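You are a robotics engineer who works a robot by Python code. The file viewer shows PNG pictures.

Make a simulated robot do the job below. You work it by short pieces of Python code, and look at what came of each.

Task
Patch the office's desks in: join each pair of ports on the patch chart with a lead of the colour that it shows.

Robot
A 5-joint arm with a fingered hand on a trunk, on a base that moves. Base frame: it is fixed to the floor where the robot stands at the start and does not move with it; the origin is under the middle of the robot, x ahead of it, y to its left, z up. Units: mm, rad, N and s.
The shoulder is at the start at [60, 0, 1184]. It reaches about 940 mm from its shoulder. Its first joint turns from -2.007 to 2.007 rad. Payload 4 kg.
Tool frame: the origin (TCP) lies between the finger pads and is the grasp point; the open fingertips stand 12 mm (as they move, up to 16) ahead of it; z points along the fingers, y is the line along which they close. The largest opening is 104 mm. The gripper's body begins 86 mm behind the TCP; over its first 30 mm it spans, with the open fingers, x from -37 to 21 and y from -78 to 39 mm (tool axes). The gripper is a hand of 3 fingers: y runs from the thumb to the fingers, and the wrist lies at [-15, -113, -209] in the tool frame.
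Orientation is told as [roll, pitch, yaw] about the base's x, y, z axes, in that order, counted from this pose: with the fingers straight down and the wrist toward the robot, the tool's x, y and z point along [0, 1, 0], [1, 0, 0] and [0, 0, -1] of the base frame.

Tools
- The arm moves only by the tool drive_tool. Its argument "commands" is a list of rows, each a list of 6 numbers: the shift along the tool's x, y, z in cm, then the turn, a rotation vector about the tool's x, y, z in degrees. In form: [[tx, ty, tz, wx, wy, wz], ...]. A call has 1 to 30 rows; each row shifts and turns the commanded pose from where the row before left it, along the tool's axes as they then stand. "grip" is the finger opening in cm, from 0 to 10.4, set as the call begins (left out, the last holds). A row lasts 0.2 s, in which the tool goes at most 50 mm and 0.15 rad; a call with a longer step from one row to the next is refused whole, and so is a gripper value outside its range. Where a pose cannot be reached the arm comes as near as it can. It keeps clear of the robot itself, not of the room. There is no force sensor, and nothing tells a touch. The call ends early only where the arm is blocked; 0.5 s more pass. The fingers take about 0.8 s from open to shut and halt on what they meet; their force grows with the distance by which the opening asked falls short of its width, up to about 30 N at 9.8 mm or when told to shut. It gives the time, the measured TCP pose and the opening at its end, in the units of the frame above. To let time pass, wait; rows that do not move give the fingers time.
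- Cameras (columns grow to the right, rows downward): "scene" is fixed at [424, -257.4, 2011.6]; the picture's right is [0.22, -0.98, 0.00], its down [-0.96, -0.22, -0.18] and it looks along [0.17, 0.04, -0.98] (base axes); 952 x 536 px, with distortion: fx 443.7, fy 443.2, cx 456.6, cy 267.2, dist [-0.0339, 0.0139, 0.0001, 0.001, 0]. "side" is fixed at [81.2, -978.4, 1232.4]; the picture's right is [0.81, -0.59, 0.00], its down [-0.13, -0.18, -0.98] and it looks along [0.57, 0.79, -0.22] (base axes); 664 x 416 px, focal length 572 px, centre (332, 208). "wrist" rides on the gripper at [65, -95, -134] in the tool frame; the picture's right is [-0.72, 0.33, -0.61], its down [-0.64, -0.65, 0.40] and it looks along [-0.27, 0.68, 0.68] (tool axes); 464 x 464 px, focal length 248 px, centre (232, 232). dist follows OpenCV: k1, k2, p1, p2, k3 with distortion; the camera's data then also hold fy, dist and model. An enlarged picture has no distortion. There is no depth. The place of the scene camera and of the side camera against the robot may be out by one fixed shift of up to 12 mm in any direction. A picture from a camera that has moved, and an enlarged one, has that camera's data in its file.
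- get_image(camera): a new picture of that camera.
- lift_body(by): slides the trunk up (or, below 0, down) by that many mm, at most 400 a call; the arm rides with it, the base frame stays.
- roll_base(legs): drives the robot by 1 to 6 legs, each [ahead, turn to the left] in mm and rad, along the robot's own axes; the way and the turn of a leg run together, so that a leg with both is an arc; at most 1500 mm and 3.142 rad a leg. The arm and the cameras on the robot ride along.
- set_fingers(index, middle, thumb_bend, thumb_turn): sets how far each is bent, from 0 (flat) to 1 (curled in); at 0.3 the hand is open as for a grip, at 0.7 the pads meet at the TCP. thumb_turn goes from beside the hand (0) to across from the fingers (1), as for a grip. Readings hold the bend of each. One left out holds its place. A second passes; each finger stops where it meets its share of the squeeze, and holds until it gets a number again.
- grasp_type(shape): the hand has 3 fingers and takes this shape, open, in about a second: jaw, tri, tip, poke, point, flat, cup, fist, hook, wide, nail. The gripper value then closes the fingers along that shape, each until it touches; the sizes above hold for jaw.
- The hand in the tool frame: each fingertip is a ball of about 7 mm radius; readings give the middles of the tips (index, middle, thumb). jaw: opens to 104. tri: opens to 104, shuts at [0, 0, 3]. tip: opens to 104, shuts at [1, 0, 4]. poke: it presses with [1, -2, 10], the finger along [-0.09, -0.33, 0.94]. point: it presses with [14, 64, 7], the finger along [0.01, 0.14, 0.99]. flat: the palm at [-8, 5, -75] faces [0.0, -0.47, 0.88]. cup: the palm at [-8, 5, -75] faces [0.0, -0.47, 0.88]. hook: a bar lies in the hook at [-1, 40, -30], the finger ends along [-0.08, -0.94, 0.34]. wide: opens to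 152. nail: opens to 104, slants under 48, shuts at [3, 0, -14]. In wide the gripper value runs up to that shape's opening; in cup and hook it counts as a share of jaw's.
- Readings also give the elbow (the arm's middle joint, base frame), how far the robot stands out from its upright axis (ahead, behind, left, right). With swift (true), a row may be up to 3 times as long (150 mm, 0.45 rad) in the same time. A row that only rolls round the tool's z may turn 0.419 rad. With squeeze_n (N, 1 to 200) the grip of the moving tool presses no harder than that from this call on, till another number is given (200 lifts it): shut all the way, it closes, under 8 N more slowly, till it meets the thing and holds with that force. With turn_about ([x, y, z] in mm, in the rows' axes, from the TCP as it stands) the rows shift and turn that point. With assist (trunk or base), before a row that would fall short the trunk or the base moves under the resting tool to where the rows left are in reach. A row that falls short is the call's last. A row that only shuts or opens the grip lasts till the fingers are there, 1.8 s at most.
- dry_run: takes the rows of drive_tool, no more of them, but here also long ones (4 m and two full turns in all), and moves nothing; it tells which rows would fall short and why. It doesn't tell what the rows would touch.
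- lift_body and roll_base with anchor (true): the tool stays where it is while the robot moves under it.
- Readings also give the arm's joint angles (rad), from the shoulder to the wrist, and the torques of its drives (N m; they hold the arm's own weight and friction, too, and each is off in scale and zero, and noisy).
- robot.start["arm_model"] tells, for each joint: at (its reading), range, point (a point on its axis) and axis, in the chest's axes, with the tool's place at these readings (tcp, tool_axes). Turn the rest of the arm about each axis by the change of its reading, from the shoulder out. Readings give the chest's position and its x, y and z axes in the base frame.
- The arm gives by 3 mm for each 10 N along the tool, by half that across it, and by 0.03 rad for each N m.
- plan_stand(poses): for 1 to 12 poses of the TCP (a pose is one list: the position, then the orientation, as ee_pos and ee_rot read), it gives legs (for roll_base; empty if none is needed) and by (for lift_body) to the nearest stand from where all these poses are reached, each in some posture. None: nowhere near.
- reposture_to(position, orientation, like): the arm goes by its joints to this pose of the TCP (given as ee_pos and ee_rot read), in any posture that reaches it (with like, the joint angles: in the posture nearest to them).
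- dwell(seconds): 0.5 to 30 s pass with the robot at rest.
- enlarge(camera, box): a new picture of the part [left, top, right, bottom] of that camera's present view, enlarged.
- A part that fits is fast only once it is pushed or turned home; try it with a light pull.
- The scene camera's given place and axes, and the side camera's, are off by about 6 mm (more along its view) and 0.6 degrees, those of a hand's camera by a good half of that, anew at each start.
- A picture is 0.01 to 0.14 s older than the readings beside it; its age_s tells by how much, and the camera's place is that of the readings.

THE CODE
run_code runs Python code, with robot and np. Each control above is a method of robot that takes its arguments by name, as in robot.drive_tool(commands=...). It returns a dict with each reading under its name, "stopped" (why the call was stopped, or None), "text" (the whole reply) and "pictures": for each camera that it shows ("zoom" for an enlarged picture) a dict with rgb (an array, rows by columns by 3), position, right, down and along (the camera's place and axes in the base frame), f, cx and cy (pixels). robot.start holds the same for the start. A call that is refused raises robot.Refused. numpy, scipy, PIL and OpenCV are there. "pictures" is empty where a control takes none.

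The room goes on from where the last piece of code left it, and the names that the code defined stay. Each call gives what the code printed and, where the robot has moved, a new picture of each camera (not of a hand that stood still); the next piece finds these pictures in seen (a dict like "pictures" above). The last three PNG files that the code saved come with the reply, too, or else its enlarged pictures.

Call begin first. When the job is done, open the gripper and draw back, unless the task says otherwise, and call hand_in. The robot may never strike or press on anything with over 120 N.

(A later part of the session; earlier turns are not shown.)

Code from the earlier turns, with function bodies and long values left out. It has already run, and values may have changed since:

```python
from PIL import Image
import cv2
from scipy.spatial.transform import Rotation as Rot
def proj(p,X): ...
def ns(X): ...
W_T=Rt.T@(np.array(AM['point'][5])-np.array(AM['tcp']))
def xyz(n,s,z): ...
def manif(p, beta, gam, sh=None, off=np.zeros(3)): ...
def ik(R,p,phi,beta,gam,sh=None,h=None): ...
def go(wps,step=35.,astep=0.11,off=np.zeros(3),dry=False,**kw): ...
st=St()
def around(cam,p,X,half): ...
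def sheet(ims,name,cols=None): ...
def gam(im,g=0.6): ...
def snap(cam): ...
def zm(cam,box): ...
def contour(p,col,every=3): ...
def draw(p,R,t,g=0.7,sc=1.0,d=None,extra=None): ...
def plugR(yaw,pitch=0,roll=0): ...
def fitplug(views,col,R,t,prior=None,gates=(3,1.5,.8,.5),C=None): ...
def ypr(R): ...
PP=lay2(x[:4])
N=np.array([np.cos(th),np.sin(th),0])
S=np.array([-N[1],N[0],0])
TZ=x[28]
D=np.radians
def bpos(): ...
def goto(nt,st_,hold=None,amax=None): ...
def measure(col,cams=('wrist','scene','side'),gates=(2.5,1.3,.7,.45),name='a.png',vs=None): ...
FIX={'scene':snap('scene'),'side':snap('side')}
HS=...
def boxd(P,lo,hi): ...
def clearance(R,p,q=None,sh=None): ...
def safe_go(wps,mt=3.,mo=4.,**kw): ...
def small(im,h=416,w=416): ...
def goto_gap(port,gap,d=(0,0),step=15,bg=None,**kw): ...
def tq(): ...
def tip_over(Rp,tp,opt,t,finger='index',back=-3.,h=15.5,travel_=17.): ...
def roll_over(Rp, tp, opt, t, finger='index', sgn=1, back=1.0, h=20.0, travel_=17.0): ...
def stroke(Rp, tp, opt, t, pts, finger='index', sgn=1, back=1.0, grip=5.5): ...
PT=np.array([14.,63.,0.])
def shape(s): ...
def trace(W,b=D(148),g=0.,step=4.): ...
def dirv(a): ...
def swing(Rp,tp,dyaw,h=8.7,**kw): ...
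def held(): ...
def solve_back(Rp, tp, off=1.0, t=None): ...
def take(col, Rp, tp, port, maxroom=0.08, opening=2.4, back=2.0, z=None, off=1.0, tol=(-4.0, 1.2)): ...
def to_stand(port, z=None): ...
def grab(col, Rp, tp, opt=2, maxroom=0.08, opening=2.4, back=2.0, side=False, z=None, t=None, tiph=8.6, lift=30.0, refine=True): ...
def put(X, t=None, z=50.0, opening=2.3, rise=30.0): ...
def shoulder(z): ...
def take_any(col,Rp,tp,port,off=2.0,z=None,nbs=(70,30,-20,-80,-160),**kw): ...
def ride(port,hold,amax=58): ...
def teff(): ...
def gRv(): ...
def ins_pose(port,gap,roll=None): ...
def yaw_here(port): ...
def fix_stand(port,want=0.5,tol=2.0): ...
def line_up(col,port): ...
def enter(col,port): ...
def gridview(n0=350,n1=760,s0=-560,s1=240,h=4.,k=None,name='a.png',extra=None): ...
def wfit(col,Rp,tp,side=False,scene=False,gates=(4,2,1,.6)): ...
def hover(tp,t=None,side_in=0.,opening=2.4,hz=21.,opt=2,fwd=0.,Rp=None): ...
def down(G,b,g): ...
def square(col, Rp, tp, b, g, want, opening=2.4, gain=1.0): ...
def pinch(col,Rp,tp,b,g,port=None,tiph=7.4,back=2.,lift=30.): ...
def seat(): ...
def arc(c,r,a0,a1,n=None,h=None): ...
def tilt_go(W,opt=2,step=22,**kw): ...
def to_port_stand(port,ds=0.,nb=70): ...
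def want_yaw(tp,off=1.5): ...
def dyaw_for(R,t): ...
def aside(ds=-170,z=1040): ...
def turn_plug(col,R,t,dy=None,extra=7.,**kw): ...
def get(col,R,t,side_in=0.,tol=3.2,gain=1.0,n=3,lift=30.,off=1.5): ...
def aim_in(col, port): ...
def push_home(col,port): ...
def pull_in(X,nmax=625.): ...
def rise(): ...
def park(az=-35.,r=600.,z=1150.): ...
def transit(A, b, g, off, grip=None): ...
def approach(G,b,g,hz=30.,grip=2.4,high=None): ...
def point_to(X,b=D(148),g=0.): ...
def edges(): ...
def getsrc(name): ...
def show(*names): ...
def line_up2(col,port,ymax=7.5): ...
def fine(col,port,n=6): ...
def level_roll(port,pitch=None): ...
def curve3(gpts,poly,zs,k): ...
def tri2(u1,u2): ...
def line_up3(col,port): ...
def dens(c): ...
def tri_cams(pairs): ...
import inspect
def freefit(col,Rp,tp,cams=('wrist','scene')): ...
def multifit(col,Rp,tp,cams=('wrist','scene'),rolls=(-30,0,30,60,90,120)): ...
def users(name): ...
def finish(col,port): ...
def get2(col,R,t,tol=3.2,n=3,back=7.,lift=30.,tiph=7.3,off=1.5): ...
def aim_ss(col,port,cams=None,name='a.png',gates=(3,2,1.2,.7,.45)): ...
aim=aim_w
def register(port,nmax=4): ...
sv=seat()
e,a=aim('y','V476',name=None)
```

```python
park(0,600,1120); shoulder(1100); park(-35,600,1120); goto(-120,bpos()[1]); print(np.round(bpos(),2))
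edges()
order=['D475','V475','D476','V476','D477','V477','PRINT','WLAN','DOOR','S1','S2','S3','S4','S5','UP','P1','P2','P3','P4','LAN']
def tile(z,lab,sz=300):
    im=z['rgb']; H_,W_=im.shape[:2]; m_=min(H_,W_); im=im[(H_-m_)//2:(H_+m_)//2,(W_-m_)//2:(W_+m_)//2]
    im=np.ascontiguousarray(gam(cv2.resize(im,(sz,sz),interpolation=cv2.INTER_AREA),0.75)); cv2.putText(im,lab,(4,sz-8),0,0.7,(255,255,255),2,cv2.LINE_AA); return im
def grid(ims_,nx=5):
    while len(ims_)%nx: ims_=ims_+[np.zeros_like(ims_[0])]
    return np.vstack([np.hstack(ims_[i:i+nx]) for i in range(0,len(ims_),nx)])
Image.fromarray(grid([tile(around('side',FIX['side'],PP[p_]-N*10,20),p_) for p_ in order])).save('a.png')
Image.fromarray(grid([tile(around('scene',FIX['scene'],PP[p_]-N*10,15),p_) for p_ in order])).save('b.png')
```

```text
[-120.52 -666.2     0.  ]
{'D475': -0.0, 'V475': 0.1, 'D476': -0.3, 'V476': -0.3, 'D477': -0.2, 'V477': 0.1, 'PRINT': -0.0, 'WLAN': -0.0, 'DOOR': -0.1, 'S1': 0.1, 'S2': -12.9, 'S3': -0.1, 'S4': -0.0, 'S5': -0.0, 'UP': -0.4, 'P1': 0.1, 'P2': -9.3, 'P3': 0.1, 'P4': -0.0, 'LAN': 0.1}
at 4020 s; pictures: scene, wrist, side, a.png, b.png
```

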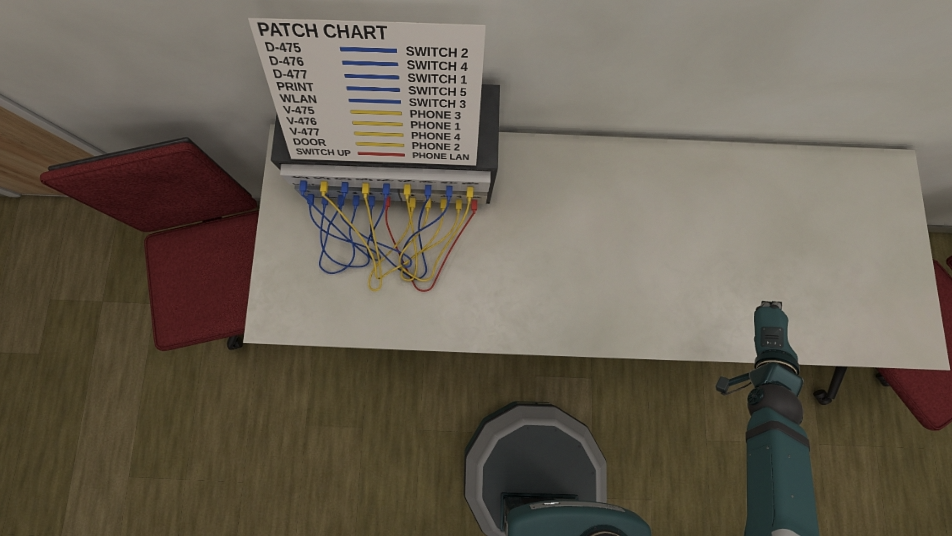

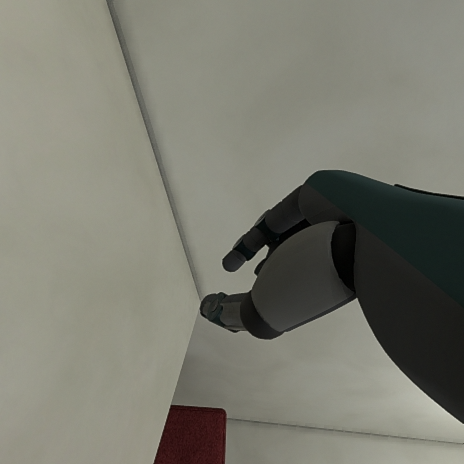

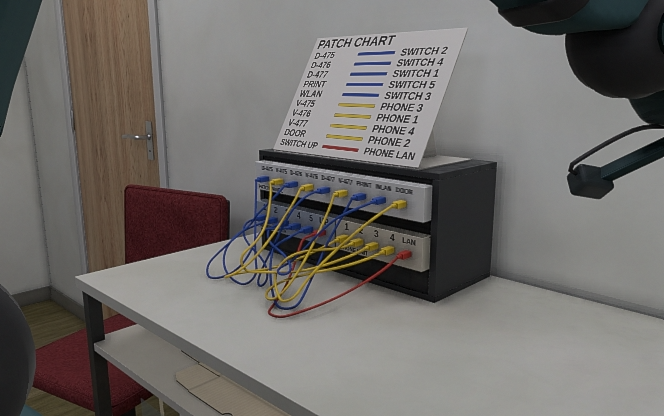

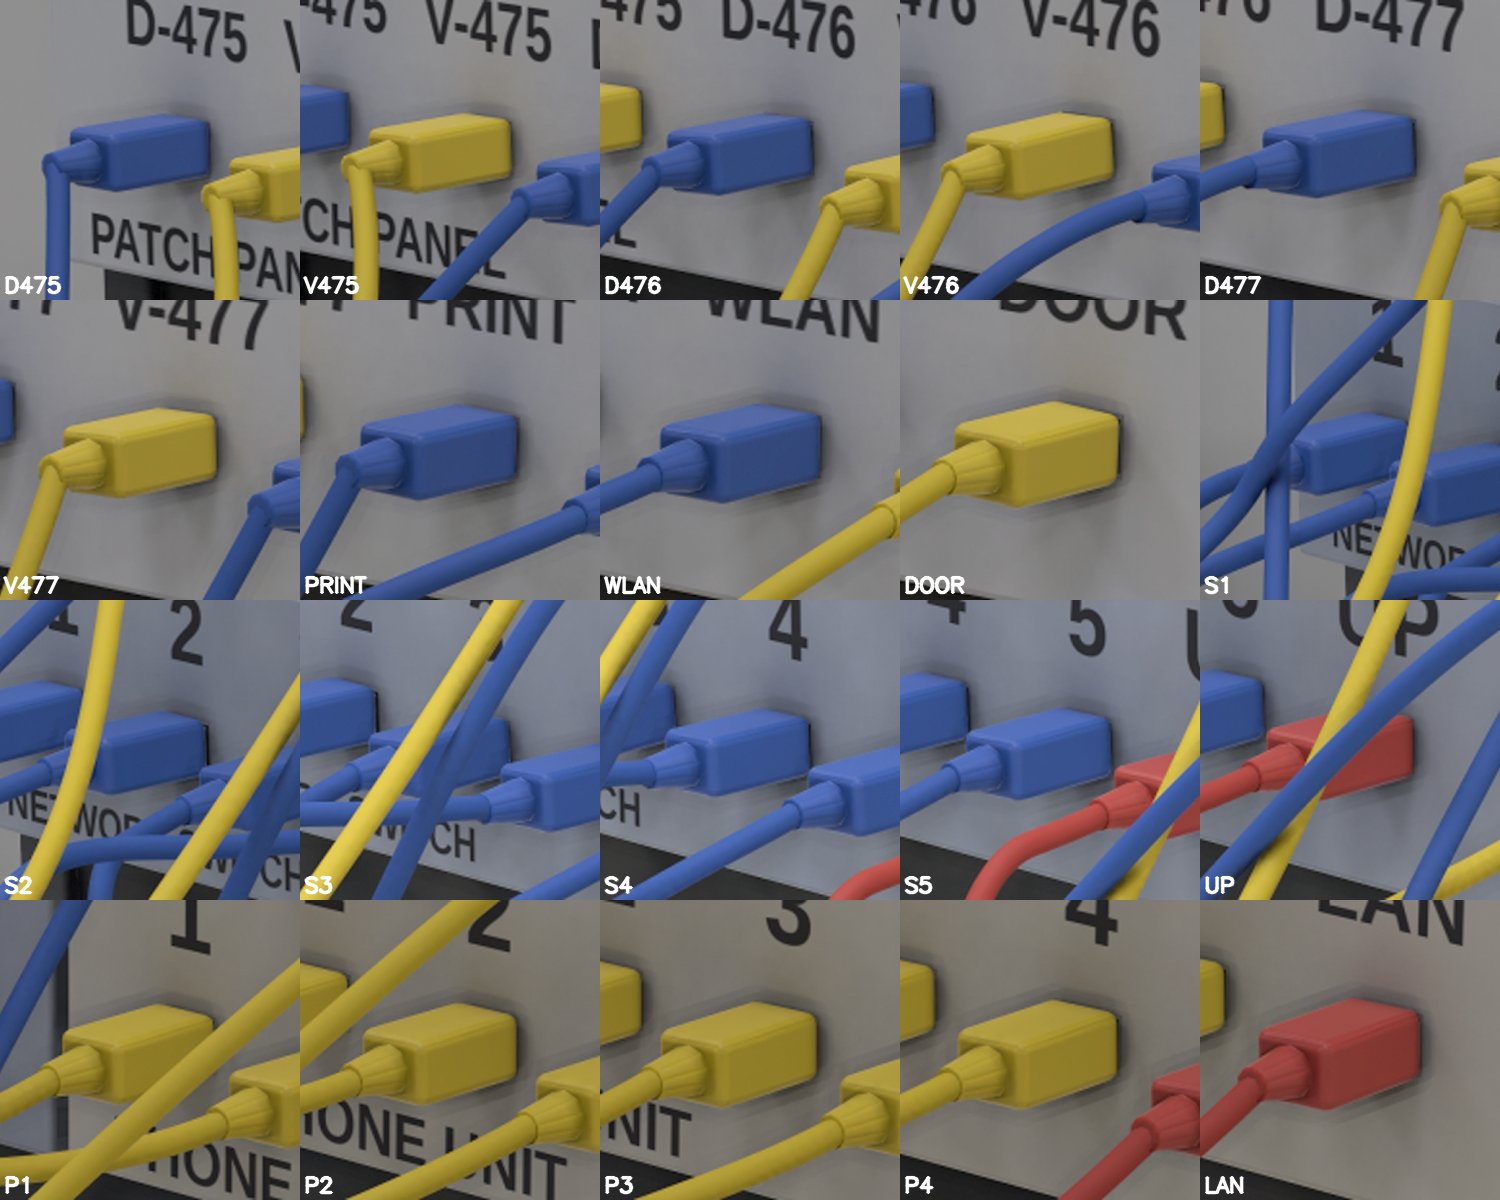

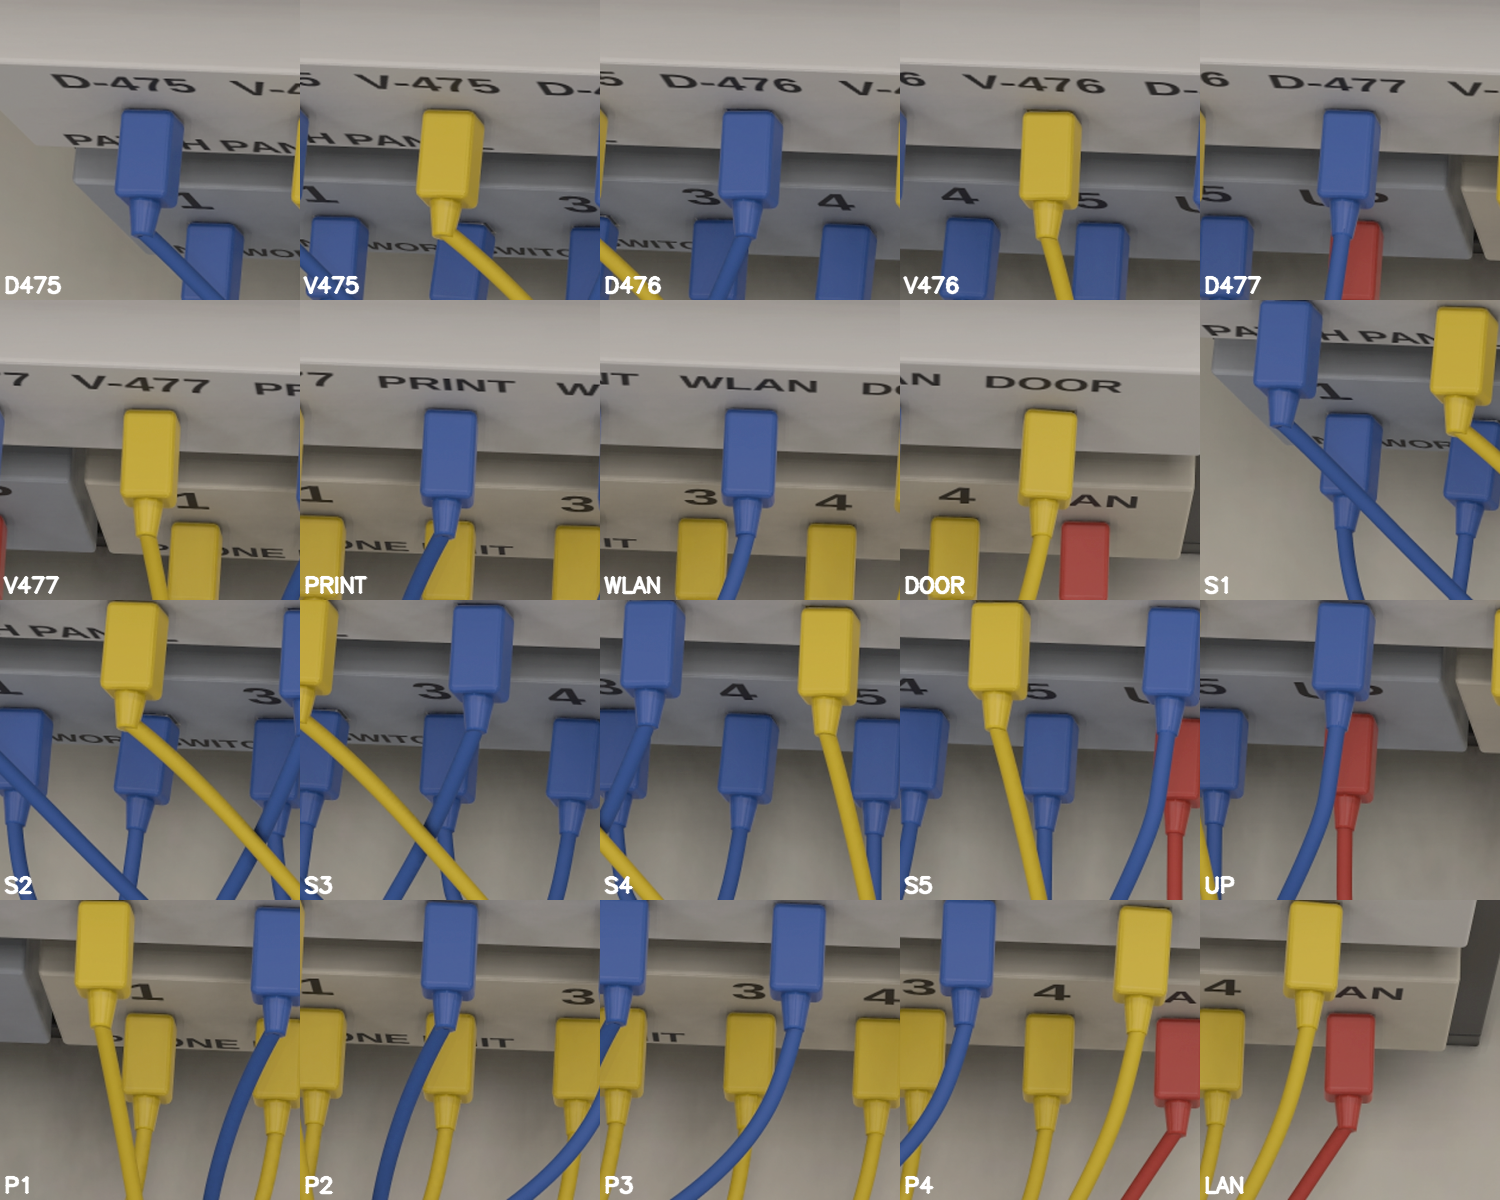

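```python
COL={p_:('r' if p_ in('UP','LAN') else 'y' if p_[0]=='V' or p_=='DOOR' or p_ in('P1','P2','P3','P4') else 'b') for p_ in order}
def seated_fit(p_):
    Rp=plugR(0); tp=PP[p_]-N*12.8
    vs=[around('scene',FIX['scene'],tp,20),around('side',FIX['side'],tp,24)]
    C=[contour(v,COL[p_])[0] for v in vs]
    R_,t_,CS,cov=fitplug(vs,COL[p_],Rp,tp,prior=lambda R,t:np.r_[(t-tp)/1.5,Rot.from_matrix(Rp.T@R).as_rotvec()/0.08],C=C,gates=(1.3,.8,.5,.35))
    return R_,t_,CS,vs
shown=[]
for p_ in order:
    R_,t_,CS,vs=seated_fit(p_); print('%-6s tip'%p_,np.round(ns(t_+26*R_[:,0]-PP[p_]),2),'ypr',np.round(ypr(R_),1),[len(c) for c in CS])
    if p_ in('S2','UP','D476'): shown+=[small(draw(v,R_,t_,extra=c)) for v,c in zip(vs,CS)]
sheet(shown,'a.png',2)
o=gridview(480,760,-400,120,name='b.png')
```

```text
D475   tip [13.46  0.07  0.13] ypr [ 0.5 -0.4 -0.6] [180, 144]
V475   tip [13.53 -0.12  0.05] ypr [-0.1 -0.5 -3. ] [180, 145]
D476   tip [13.19  0.17  0.12] ypr [ 1.2 -0.7 -3.6] [173, 152]
V476   tip [13.28  0.44 -0.03] ypr [ 1.4 -1.8 -3.3] [184, 153]
D477   tip [13.34 -0.26  0.14] ypr [-1.1 -0.8 -2.2] [184, 162]
V477   tip [13.44  0.17 -0.08] ypr [ 0.7  0.  -3.3] [182, 156]
PRINT  tip [13.42  0.24 -0.02] ypr [-0.1  0.2  1.6] [178, 158]
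WLAN   tip [13.57 -0.16  0.08] ypr [-0.4 -0.3  0. ] [180, 168]
DOOR   tip [13.27 -0.44 -0.04] ypr [-2.2 -0.7  1.8] [184, 175]
S1     tip [13.54 -0.12  0.02] ypr [ 0.6 -0.2 -0.6] [146, 46]
S2     tip [13.03 -0.52  0.33] ypr [-3.2 -0.8  0.2] [136, 105]
S3     tip [13.47  0.17 -0.06] ypr [ 0.8 -0.4 -3.2] [139, 56]
S4     tip [13.42 -0.16  0.27] ypr [-1.5 -0.6 -0.7] [169, 133]
S5     tip [13.48  0.29  0.24] ypr [ 0.2 -0.9 -0. ] [163, 138]
UP     tip [13.47 -0.21  0.01] ypr [0.  0.1 0.3] [116, 115]
P1     tip [13.43  0.2   0.03] ypr [-0.3 -0.5 -1.3] [135, 117]
P2     tip [13.55 -0.04 -0.11] ypr [-0.2 -0.2 -0.5] [125, 163]
P3     tip [13.56  0.06 -0.12] ypr [-0.2 -0.4 -1.5] [135, 165]
P4     tip [13.47  0.22 -0.06] ypr [-0.4 -0.5 -1.8] [168, 167]
LAN    tip [13.56  0.22 -0.07] ypr [ 0.1 -0.3 -0.1] [169, 167]
at 4020 s; pictures: a.png, b.png
```

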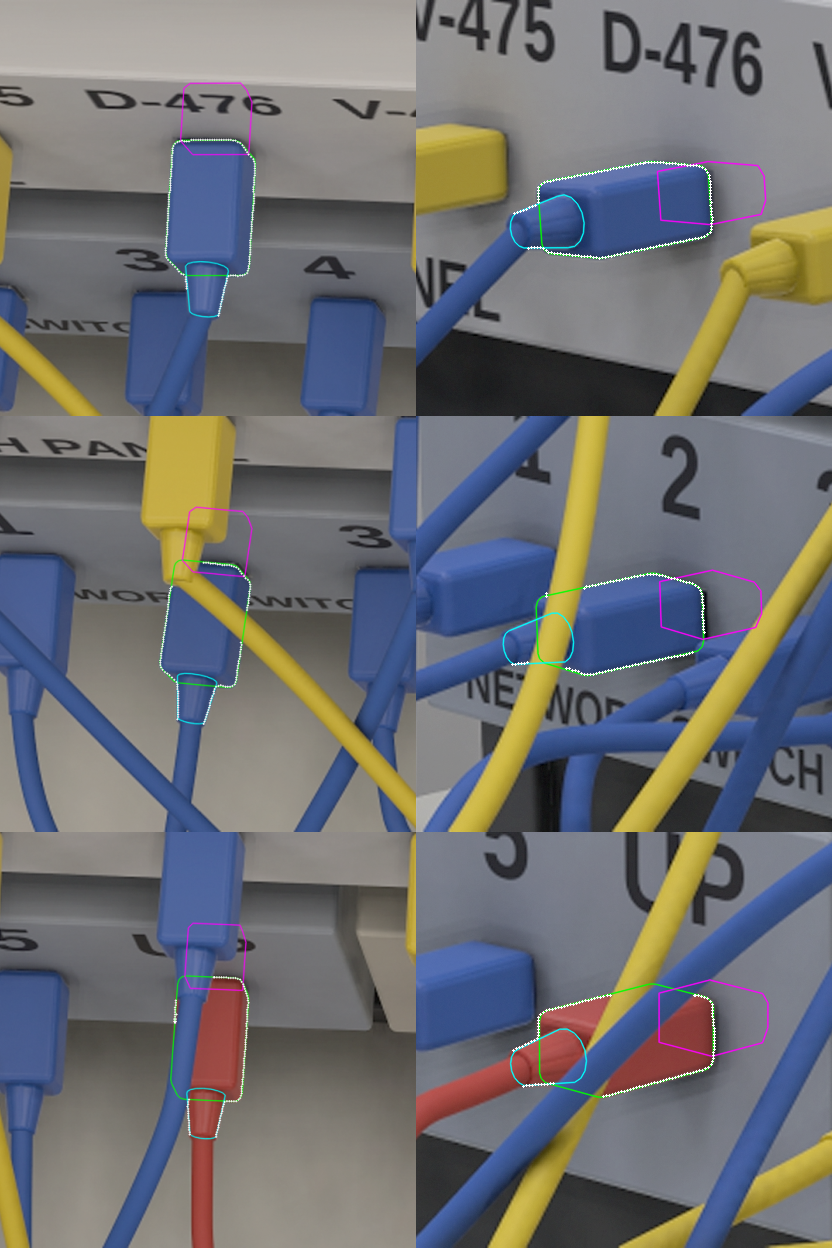

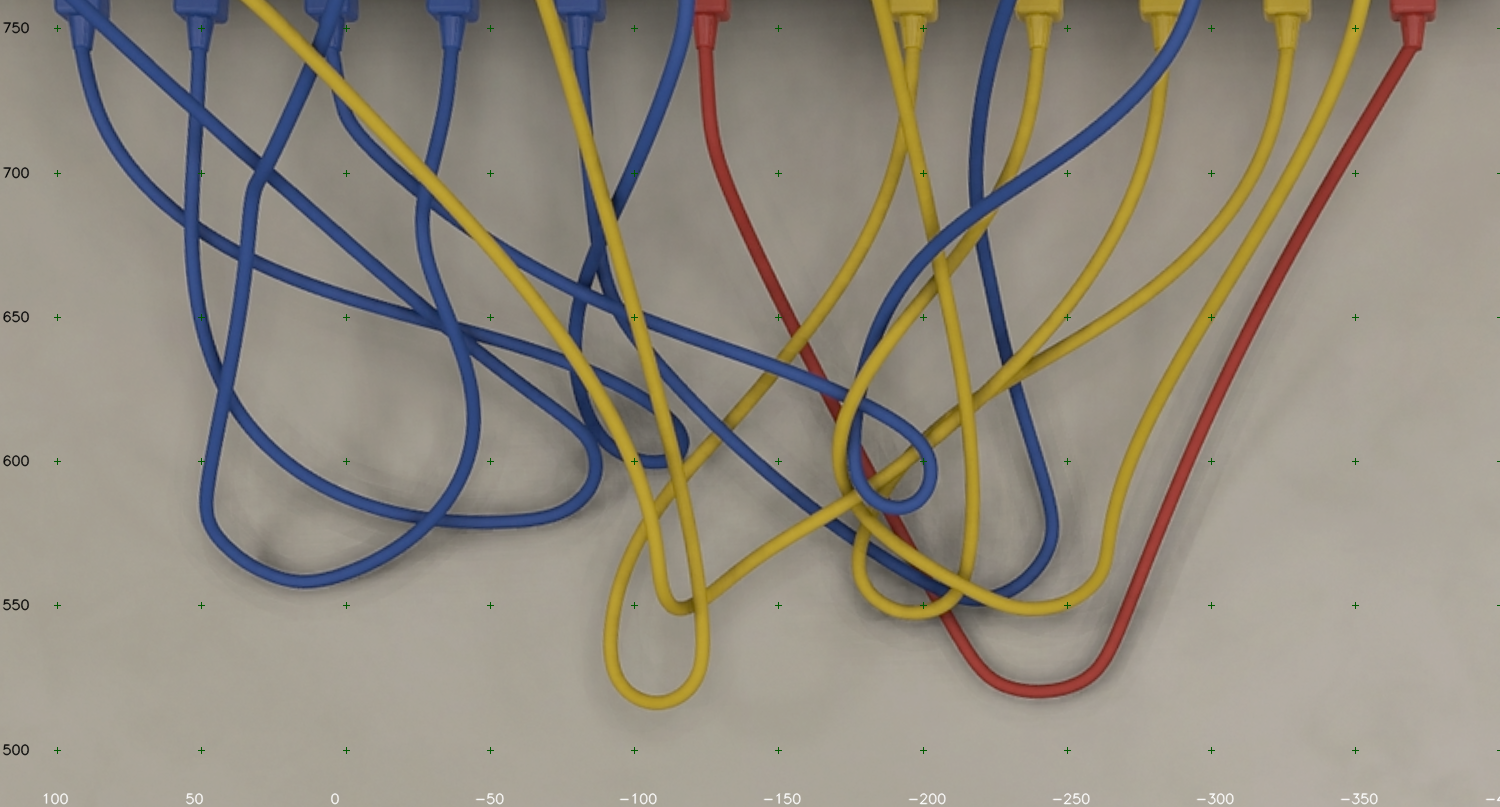

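```python
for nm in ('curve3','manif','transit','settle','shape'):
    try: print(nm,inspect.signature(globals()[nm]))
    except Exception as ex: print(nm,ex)
show('curve3'); show('manif'); show('clearance')
zs_=zm('scene',(285,175,405,290)); zd_=zm('side',(195,165,335,300))
print(zs_['rgb'].shape, zd_['rgb'].shape)
Image.fromarray(gam(zs_['rgb'],0.7)).save('a.png'); Image.fromarray(gam(zd_['rgb'],0.7)).resize((1328,832),Image.LANCZOS).save('b.png')
```

```text
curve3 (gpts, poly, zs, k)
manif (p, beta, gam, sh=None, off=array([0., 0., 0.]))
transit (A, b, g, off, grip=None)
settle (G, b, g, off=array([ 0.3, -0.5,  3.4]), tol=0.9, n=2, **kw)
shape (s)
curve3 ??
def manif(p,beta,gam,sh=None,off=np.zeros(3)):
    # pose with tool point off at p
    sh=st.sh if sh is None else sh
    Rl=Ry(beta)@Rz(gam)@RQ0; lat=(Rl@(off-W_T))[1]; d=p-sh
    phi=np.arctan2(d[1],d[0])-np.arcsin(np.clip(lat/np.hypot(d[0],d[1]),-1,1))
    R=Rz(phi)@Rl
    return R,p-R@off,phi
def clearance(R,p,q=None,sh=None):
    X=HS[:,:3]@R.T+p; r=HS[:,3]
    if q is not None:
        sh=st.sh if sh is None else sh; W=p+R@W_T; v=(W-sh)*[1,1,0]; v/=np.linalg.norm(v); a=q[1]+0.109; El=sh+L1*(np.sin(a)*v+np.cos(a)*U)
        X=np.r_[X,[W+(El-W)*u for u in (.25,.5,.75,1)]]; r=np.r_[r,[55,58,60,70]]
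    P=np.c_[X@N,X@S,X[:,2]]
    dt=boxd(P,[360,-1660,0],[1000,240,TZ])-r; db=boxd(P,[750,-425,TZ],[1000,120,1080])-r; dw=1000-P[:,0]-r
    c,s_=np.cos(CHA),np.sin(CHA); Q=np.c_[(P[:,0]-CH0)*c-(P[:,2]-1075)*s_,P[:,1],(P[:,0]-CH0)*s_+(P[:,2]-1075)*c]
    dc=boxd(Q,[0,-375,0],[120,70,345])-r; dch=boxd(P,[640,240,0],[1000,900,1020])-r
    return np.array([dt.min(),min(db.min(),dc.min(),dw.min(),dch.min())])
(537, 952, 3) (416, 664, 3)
at 4020 s; pictures: a.png, b.png
```

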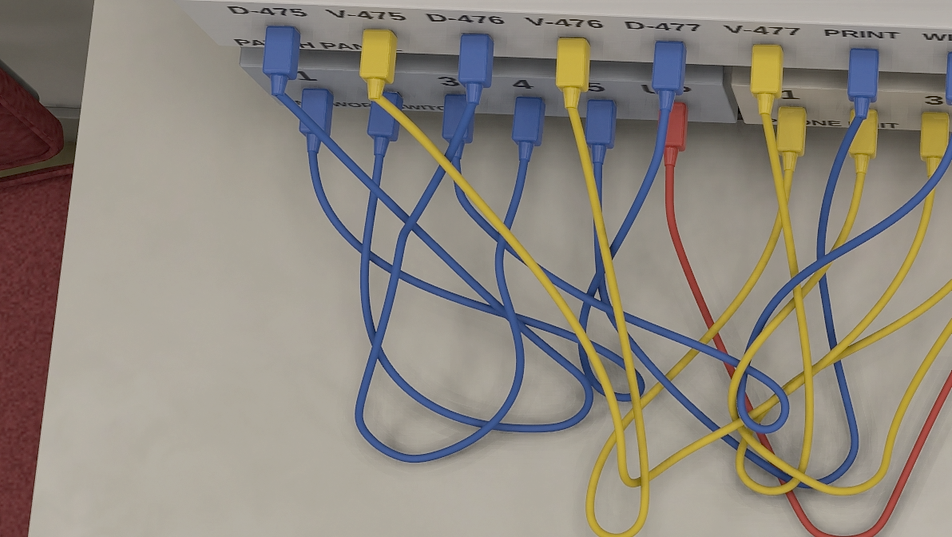

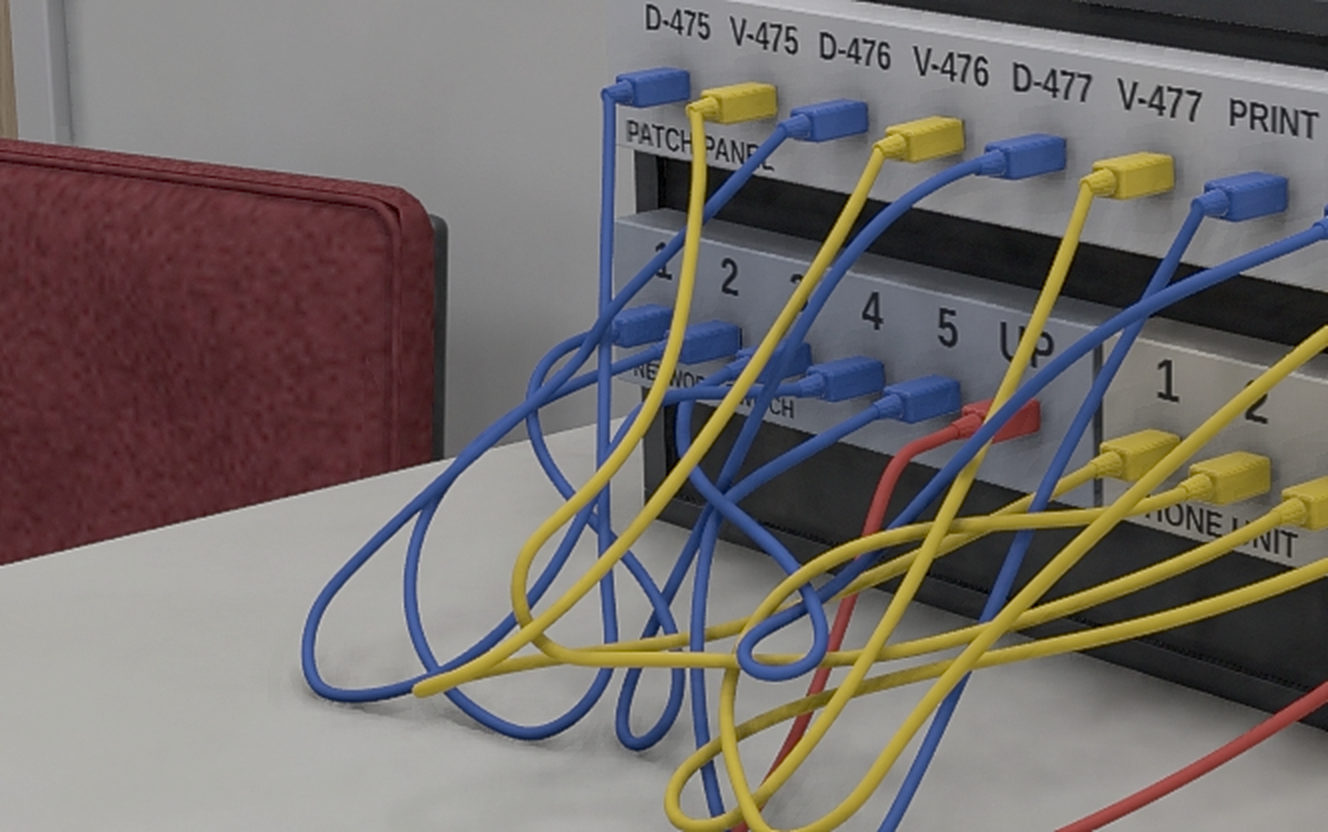

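```python
def dens(poly,n=12):
    poly=np.array(poly,float); return np.vstack([np.linspace(p,q,n,endpoint=False) for p,q in zip(poly[:-1],poly[1:])]+[poly[-1:]])
def rays(z,uv):
    d=np.array(z['along'])+((uv[:,0:1]-z['cx'])*np.array(z['right'])+(uv[:,1:2]-z['cy'])*np.array(z['down']))/z['f']; return np.array(z['position']),d/np.linalg.norm(d,axis=1)[:,None]
def cord3(pa,pb):
    o1,d1=rays(zs_,np.array(pa,float)); o2,d2=rays(zd_,dens(pb,30)/2); out=[]; j0=0
    for d in d1:
        nrm=np.cross(d,d2); dist=np.abs(nrm@(o2-o1))/np.linalg.norm(nrm,axis=1); dist[:j0]=1e9; j=int(np.argmin(dist+0.01*np.arange(len(dist)))); j0=j
        A_=np.c_[d,-d2[j]]; u=np.linalg.lstsq(A_,o2-o1,rcond=None)[0]; out.append(o1+u[0]*d)
    return np.array(out)
CORDS={'D475':cord3([(279,94),(330,143),(375,187),(410,222),(460,268),(510,315),(560,358)],[(608,95),(606,300),(602,480),(610,650),(590,710)]),
'S1':cord3([(313,150),(318,195),(340,230),(390,268),(450,295),(510,315)],[(595,335),(550,360),(532,410),(545,470),(600,525),(660,600),(680,670)]),
'S2':cord3([(379,155),(372,205),(365,260),(367,320),(385,370),(420,407)],[(660,352),(570,385),(490,435),(435,495),(410,570),(420,650),(470,710),(535,735)]),
'D476':cord3([(470,102),(440,170),(405,228),(393,275),(378,340),(360,410),(375,447)],[(785,130),(700,220),(610,310),(570,370),(480,440),(400,520),(325,595),(307,660),(340,695),(400,690)]),
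'V475':cord3([(376,96),(440,160),(510,235),(570,312),(610,385),(625,470)],[(697,108),(695,240),(675,380),(620,460),(540,535),(518,590),(550,655)])}
for k,v in CORDS.items(): print(k,[tuple(np.round(ns(x)-[0,0,TZ]).astype(int).tolist()) for x in v])
print(np.round(HS,0).tolist())
```

```text
D475 [(716, 46, 190), (698, 25, 166), (683, 8, 141), (671, -5, 116), (649, -31, 104), (629, -56, 85), (604, -86, 90)]
S1 [(716, 59, 95), (692, 55, 90), (676, 46, 77), (655, 16, 75), (644, -15, 63), (635, -49, 56)]
S2 [(715, 22, 94), (687, 25, 90), (658, 29, 80), (627, 30, 64), (606, 29, 27), (583, 3, 38)]
D476 [(716, -52, 188), (690, -29, 152), (668, -2, 114), (647, 9, 92), (616, 22, 66), (581, 40, 30), (564, 36, 8)]
V475 [(718, -3, 186), (692, -32, 162), (659, -66, 140), (624, -96, 117), (587, -118, 107), (544, -125, 83)]
[[0.0, -27.0, -15.0, 11.0], [2.0, 22.0, -13.0, 11.0], [0.0, -42.0, -45.0, 13.0], [5.0, 34.0, -35.0, 13.0], [-14.0, 35.0, -35.0, 13.0], [-11.0, 10.0, -30.0, 11.0], [0.0, -35.0, -75.0, 24.0], [10.0, 35.0, -80.0, 14.0], [-16.0, 35.0, -80.0, 14.0], [-6.0, 0.0, -100.0, 28.0], [-8.0, -45.0, -115.0, 32.0], [-15.0, -70.0, -150.0, 45.0], [-15.0, -113.0, -209.0, 52.0], [65.0, -95.0, -134.0, 25.0], [40.0, -90.0, -145.0, 14.0]]
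at 4020 s; pictures: none, as the robot has not moved
```

```python
HP=np.array([[13.5,60,-14,8],[13,57,-28,9],[12,52,-50,10],[10,45,-70,12],[0,0,-24,15],[0,-27,-25,13],[-12,25,-26,13],[0,-42,-45,13],[-14,35,-40,13],[0,-35,-75,24],[10,35,-80,14],[-16,35,-80,14],[-6,0,-100,28],[-8,-45,-115,32],[-15,-70,-150,45],[-15,-113,-209,52],[65,-95,-134,25],[40,-90,-145,14]],float)
OB=[np.c_[dens(v,6),np.full(len(dens(v,6)),2.5)] for k,v in CORDS.items()]
OB+=[np.array([np.r_[PP[p_]-N*d_,r_] for d_,r_ in ((6,8.5),(14,8.5),(20,8.5),(31,4.5))]) for p_ in ('S1','D475','V475','S3','D476')]
OB=np.vstack(OB)
TG=xyz(724.7-6.0,21.4+9.6,TZ+95+2.5)
def evalpose(sh,b_,g_):
    Rm,pm,phi=manif(TG,b_,g_,sh=sh,off=PT); f_=Rm@np.array([.01,.14,.99]); X=HP[:,:3]@Rm.T+pm
    dcl=(np.linalg.norm(X[:,None]-OB[None,:,:3],axis=2)-HP[:,3:4]-OB[None,:,3]).min(1)
    Pn=np.c_[X@N,X@S,X[:,2]]; dt=(Pn[:,2]-TZ-HP[:,3]).min(); db=(boxd(Pn,[750,-425,TZ],[1000,120,1080])-HP[:,3]).min()
    return dcl[0],dcl[1:].min(),dt,db,np.degrees(np.arctan2(f_@S,f_@N)),np.degrees(np.arcsin(f_[2])),np.linalg.norm(pm+Rm@W_T-sh)
res=[]
for (n_,s_) in ((60,200),(60,300),(15,420)):
    sh=xyz(n_,s_,1080)
    for b_ in range(80,140,5):
        for g_ in range(-120,121,10):
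            r_=evalpose(sh,D(b_),D(g_)); ang=np.degrees(np.arccos(np.cos(D(r_[4]+10))*np.cos(D(r_[5]))))
            if r_[2]>15 and r_[3]>8 and r_[6]<640: res.append((min(r_[0],8)+min(r_[1],14)-0.25*ang,n_,s_,b_,g_,*np.round(r_,0)))
res.sort(reverse=True)
for r_ in res[:14]: print(np.round(r_,1).tolist())
```

```text
[7.2, 15.0, 420.0, 135.0, 120.0, 4.0, 10.0, 96.0, 29.0, 1.0, -26.0, 598.0]
[6.9, 15.0, 420.0, 135.0, 110.0, 4.0, 11.0, 97.0, 34.0, 4.0, -30.0, 595.0]
[6.3, 15.0, 420.0, 135.0, 100.0, 4.0, 11.0, 98.0, 35.0, 7.0, -34.0, 592.0]
[6.2, 15.0, 420.0, 130.0, 120.0, 3.0, 9.0, 95.0, 34.0, -0.0, -22.0, 583.0]
[5.8, 15.0, 420.0, 130.0, 110.0, 3.0, 9.0, 95.0, 36.0, 3.0, -25.0, 580.0]
[4.9, 15.0, 420.0, 125.0, 120.0, 3.0, 7.0, 92.0, 37.0, -1.0, -17.0, 570.0]
[4.7, 15.0, 420.0, 125.0, 110.0, 3.0, 8.0, 90.0, 37.0, 2.0, -21.0, 568.0]
[4.6, 60.0, 300.0, 135.0, 120.0, 3.0, 9.0, 96.0, 36.0, 7.0, -26.0, 506.0]
[4.5, 60.0, 300.0, 135.0, 110.0, 3.0, 10.0, 97.0, 35.0, 11.0, -30.0, 502.0]
[4.0, 15.0, 420.0, 130.0, 100.0, 4.0, 8.0, 95.0, 36.0, 6.0, -29.0, 578.0]
[3.6, 15.0, 420.0, 120.0, 120.0, 2.0, 5.0, 87.0, 37.0, -2.0, -13.0, 560.0]
[3.6, 15.0, 420.0, 135.0, 90.0, 5.0, 9.0, 97.0, 35.0, 10.0, -38.0, 590.0]
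[3.3, 15.0, 420.0, 120.0, 110.0, 2.0, 6.0, 86.0, 37.0, 1.0, -17.0, 558.0]
[3.2, 60.0, 300.0, 130.0, 120.0, 2.0, 8.0, 95.0, 36.0, 6.0, -22.0, 490.0]
at 4020 s; pictures: none, as the robot has not moved
```

```python
park(0,560,1130)
goto(-50,405); print(np.round(bpos(),2), ns(st.sh))
for b_,g_ in ((135,110),(135,100),(132,110),(138,105),(140,100)):
    Rm,pm,phi=manif(TG,D(b_),D(g_),off=PT); q_=ik(Rm,pm,phi,D(b_),D(g_))
    print(b_,g_,np.round(evalpose(st.sh,D(b_),D(g_)),0),q_,np.round(clearance(Rm,pm,q_[0]),0))
print([(j.get('at'),j.get('range')) for j in robot.start['arm_model']['joints']] if 'joints' in robot.start['arm_model'] else robot.start['arm_model'].keys())
```

```text
[-50.87 398.18   0.  ] [   9.13  398.26 1101.5 ]
135 110 [  4.  11.  97.  36.   6. -30. 590.] (array([0.45, 0.89, 0.  , 1.34, 0.  , 0.12, 1.92]), True, np.float64(589.7125053798451)) [98. 30.]
135 100 [  4.  11.  98.  35.   9. -34. 587.] (array([0.45, 0.89, 0.  , 1.36, 0.  , 0.11, 1.75]), True, np.float64(587.1450905325706)) [97. 36.]
132 110 [  4.  10.  96.  36.   5. -27. 581.] (array([0.45, 0.89, 0.  , 1.39, 0.  , 0.02, 1.92]), True, np.float64(580.933390624528)) [95. 32.]
138 105 [  4.  12.  98.  35.   8. -34. 598.] (array([0.45, 0.9 , 0.  , 1.3 , 0.  , 0.21, 1.83]), True, np.float64(597.8292983956615)) [100.  30.]
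140 100 [  5.  10.  98.  34.  11. -38. 603.] (array([0.45, 0.91, 0.  , 1.27, 0.  , 0.27, 1.75]), True, np.float64(603.1869364820326)) [101.  32.]
dict_keys(['at', 'range', 'point', 'axis', 'slides', 'tcp', 'tool_axes'])
at 4038 s; pictures: scene, wrist, side
```

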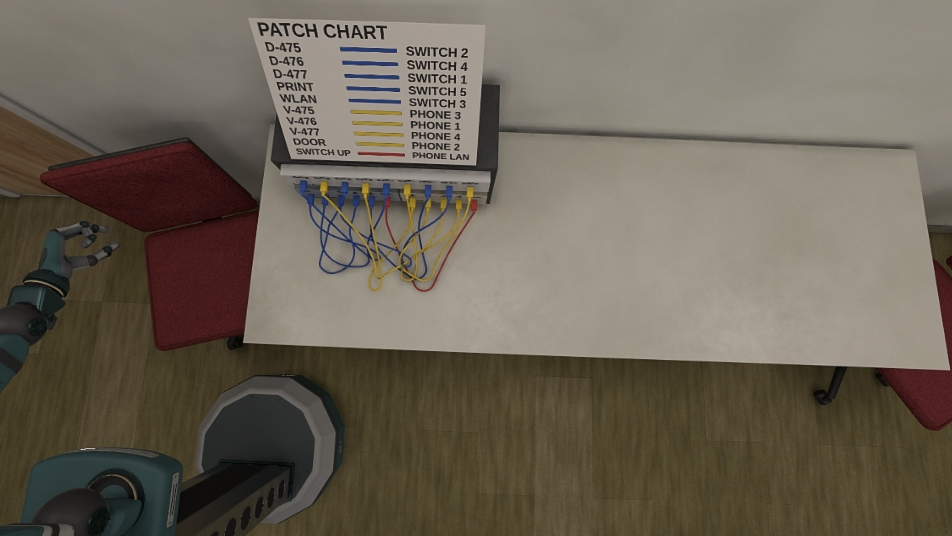

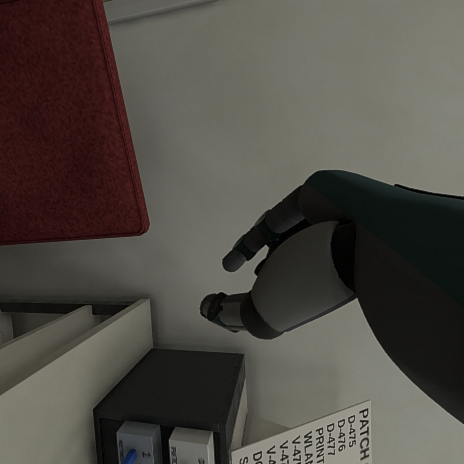

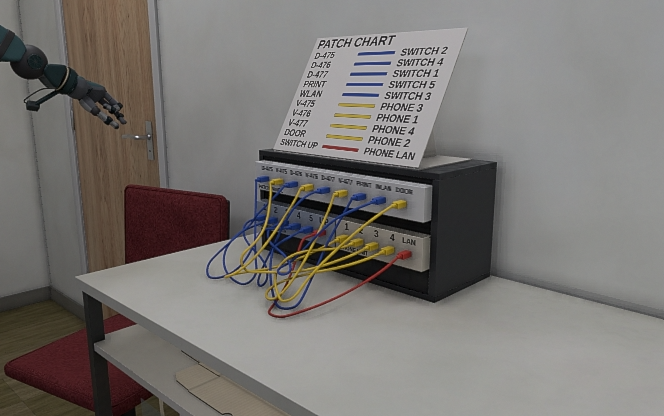

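```python
bP,gP=D(135),D(110)
def cl_at(X):
    Rm,pm,phi=manif(X,bP,gP,off=PT); H_=np.r_[[[*PT,7.]],HP]; Y=H_[:,:3]@Rm.T+pm
    return (np.linalg.norm(Y[:,None]-OB[None,:,:3],axis=2)-H_[:,3:4]-OB[None,:,3]).min()
WP=[xyz(560,190,TZ+230),xyz(640,95,TZ+160),xyz(690,46,TZ+118),xyz(710,35,TZ+103),TG]
print([np.round([cl_at(p*(1-u)+q*u) for u in (0,.25,.5,.75)],0).tolist() for p,q in zip(WP[:-1],WP[1:])], cl_at(TG))
shape('point'); print(st.tips)
safe_go([(xyz(560,300,TZ+300),D(125),D(20)),(xyz(560,230,TZ+270),bP,gP),(WP[0],bP,gP)],off=PT,step=25)
safe_go([(WP[1],bP,gP),(WP[2],bP,gP)],off=PT,step=14)
print(ns(st.p+st.R@PT)-[0,0,TZ], st.tips[0])
za=around('side',FIX['side'],TG,45); zb=around('scene',FIX['scene'],TG,40)
def mark(z,X):
    im=np.ascontiguousarray(gam(z['rgb'],0.75)).copy(); u=proj(z,np.array([X]))[0]; r_=7*z['f']/np.dot(X-z['position'],z['along']); cv2.circle(im,(int(u[0]),int(u[1])),int(r_),(0,255,0),1,cv2.LINE_AA); return im
X=st.p+st.R@st.tips[0]
Image.fromarray(mark(za,X)).resize((1328,832),Image.LANCZOS).save('a.png'); Image.fromarray(mark(zb,X)).save('b.png')
```

```text
[[207.0, 173.0, 141.0, 111.0], [81.0, 66.0, 48.0, 31.0], [20.0, 17.0, 15.0, 11.0], [6.0, 5.0, 3.0, 1.0]] 0.46554382632964497
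[[ 13.7  66.7  -2.6]
 [ -9.1  -6.7 -53. ]
 [ 19.2  33.6 -26.2]]
[690.7   45.21 117.4 ] [14.5 62.6  0.4]
at 4050 s; pictures: scene, wrist, side, a.png, b.png
```

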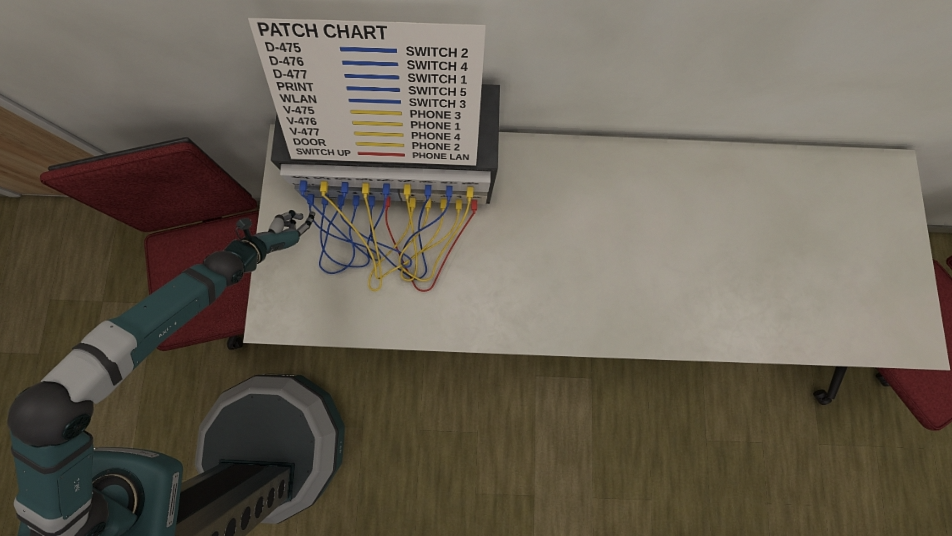

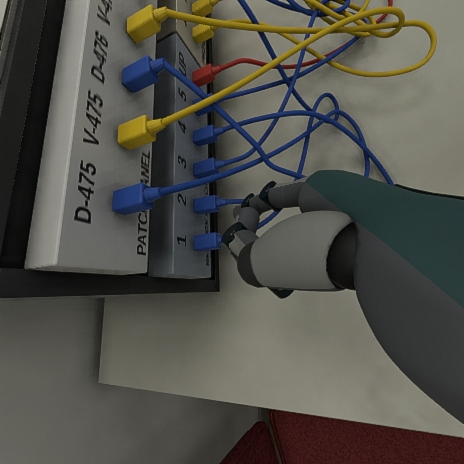

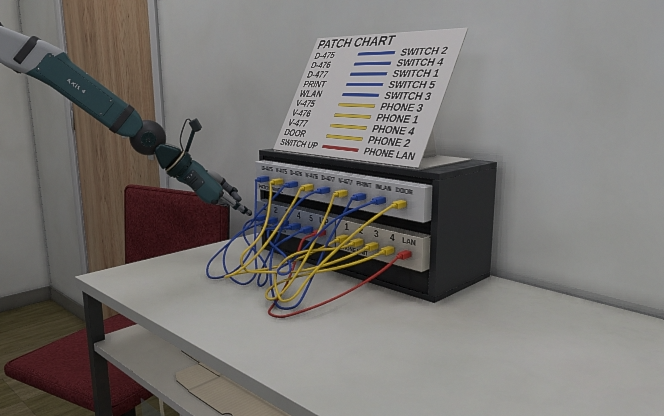

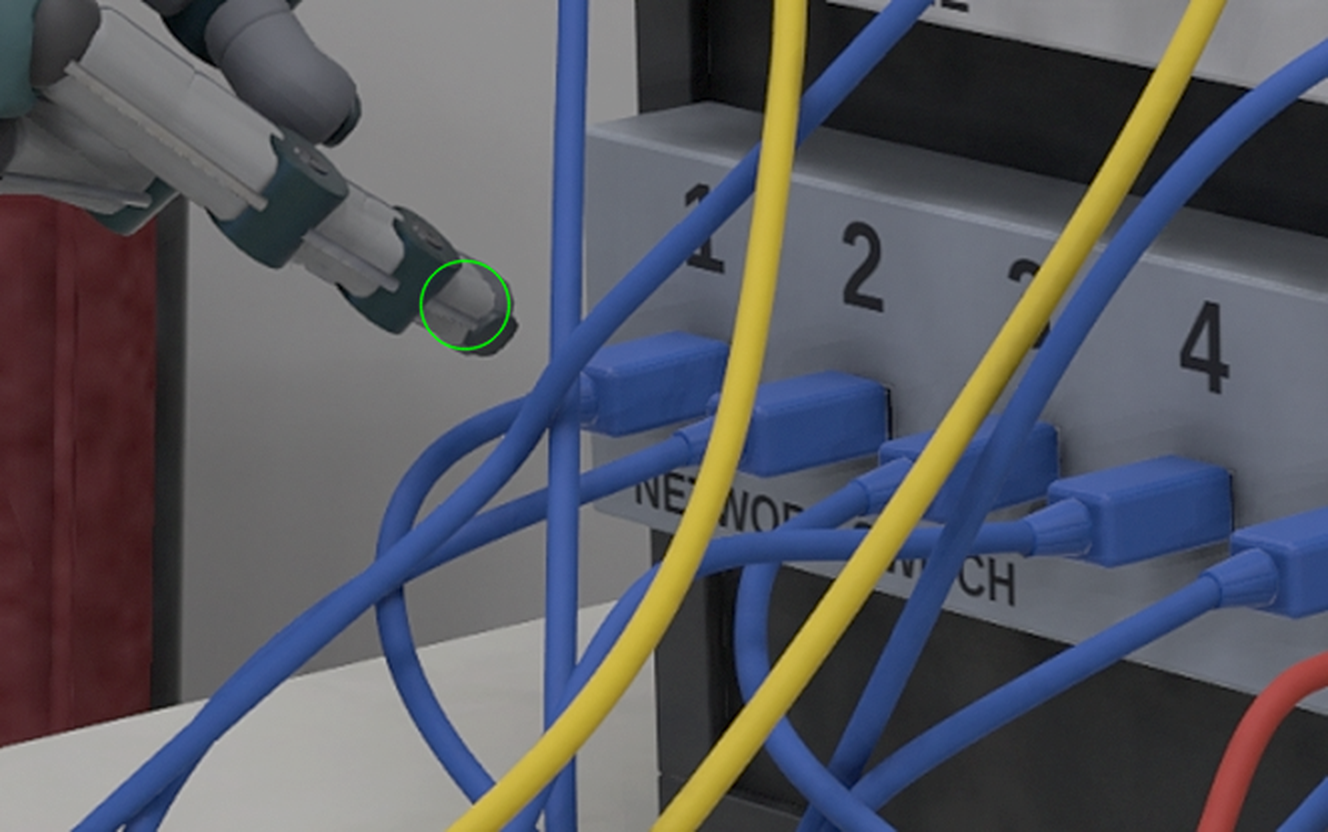

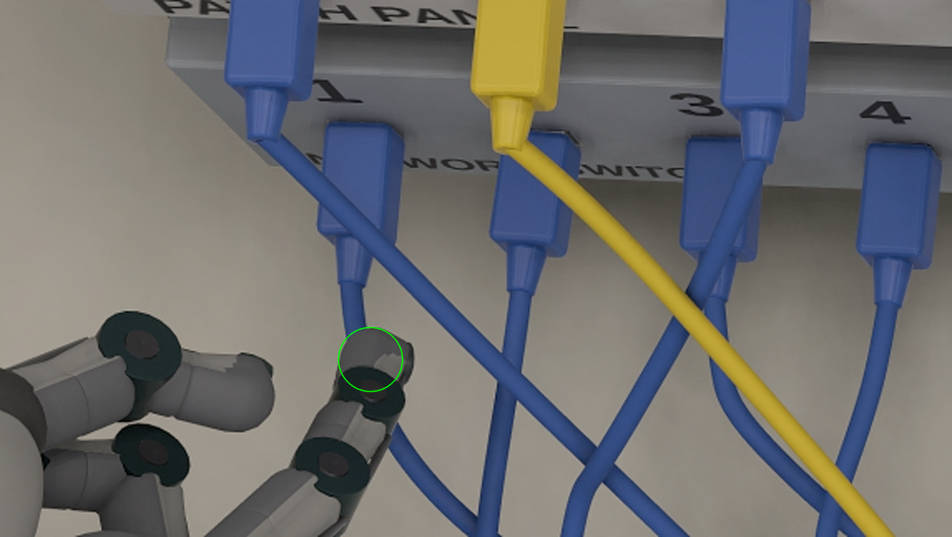

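```python
go([(xyz(708,35.5,TZ+103),bP,gP),(xyz(714.5,33.0,TZ+98.5),bP,gP)],off=PT,step=4)
def look2():
    X=st.p+st.R@st.tips[0]; print('tip',ns(X)-[0,0,TZ],'tq',np.round(tq(),1))
    za=around('side',FIX['side'],TG+N*10,28); zb=around('scene',FIX['scene'],TG+N*10,25)
    Image.fromarray(mark(za,X)).resize((1328,832),Image.LANCZOS).save('a.png'); Image.fromarray(mark(zb,X)).save('b.png')
    R_,t_,CS,vs=seated_fit('S2'); print('S2 tip',np.round(ns(t_+26*R_[:,0]-PP['S2']),2),'ypr',np.round(ypr(R_),1),[len(c) for c in CS]); return ns(t_+26*R_[:,0]-PP['S2'])[0],ypr(R_)
look2(); tq0=tq().copy()
```

```text
tip [715.19  31.23  99.85] tq [ -0.1 -20.4  -6.3  -0.7  -0. ]
S2 tip [13.05 -0.44  0.38] ypr [-3.  -0.9  0.2] [134, 104]
at 4054 s; pictures: scene, wrist, side, a.png, b.png
```

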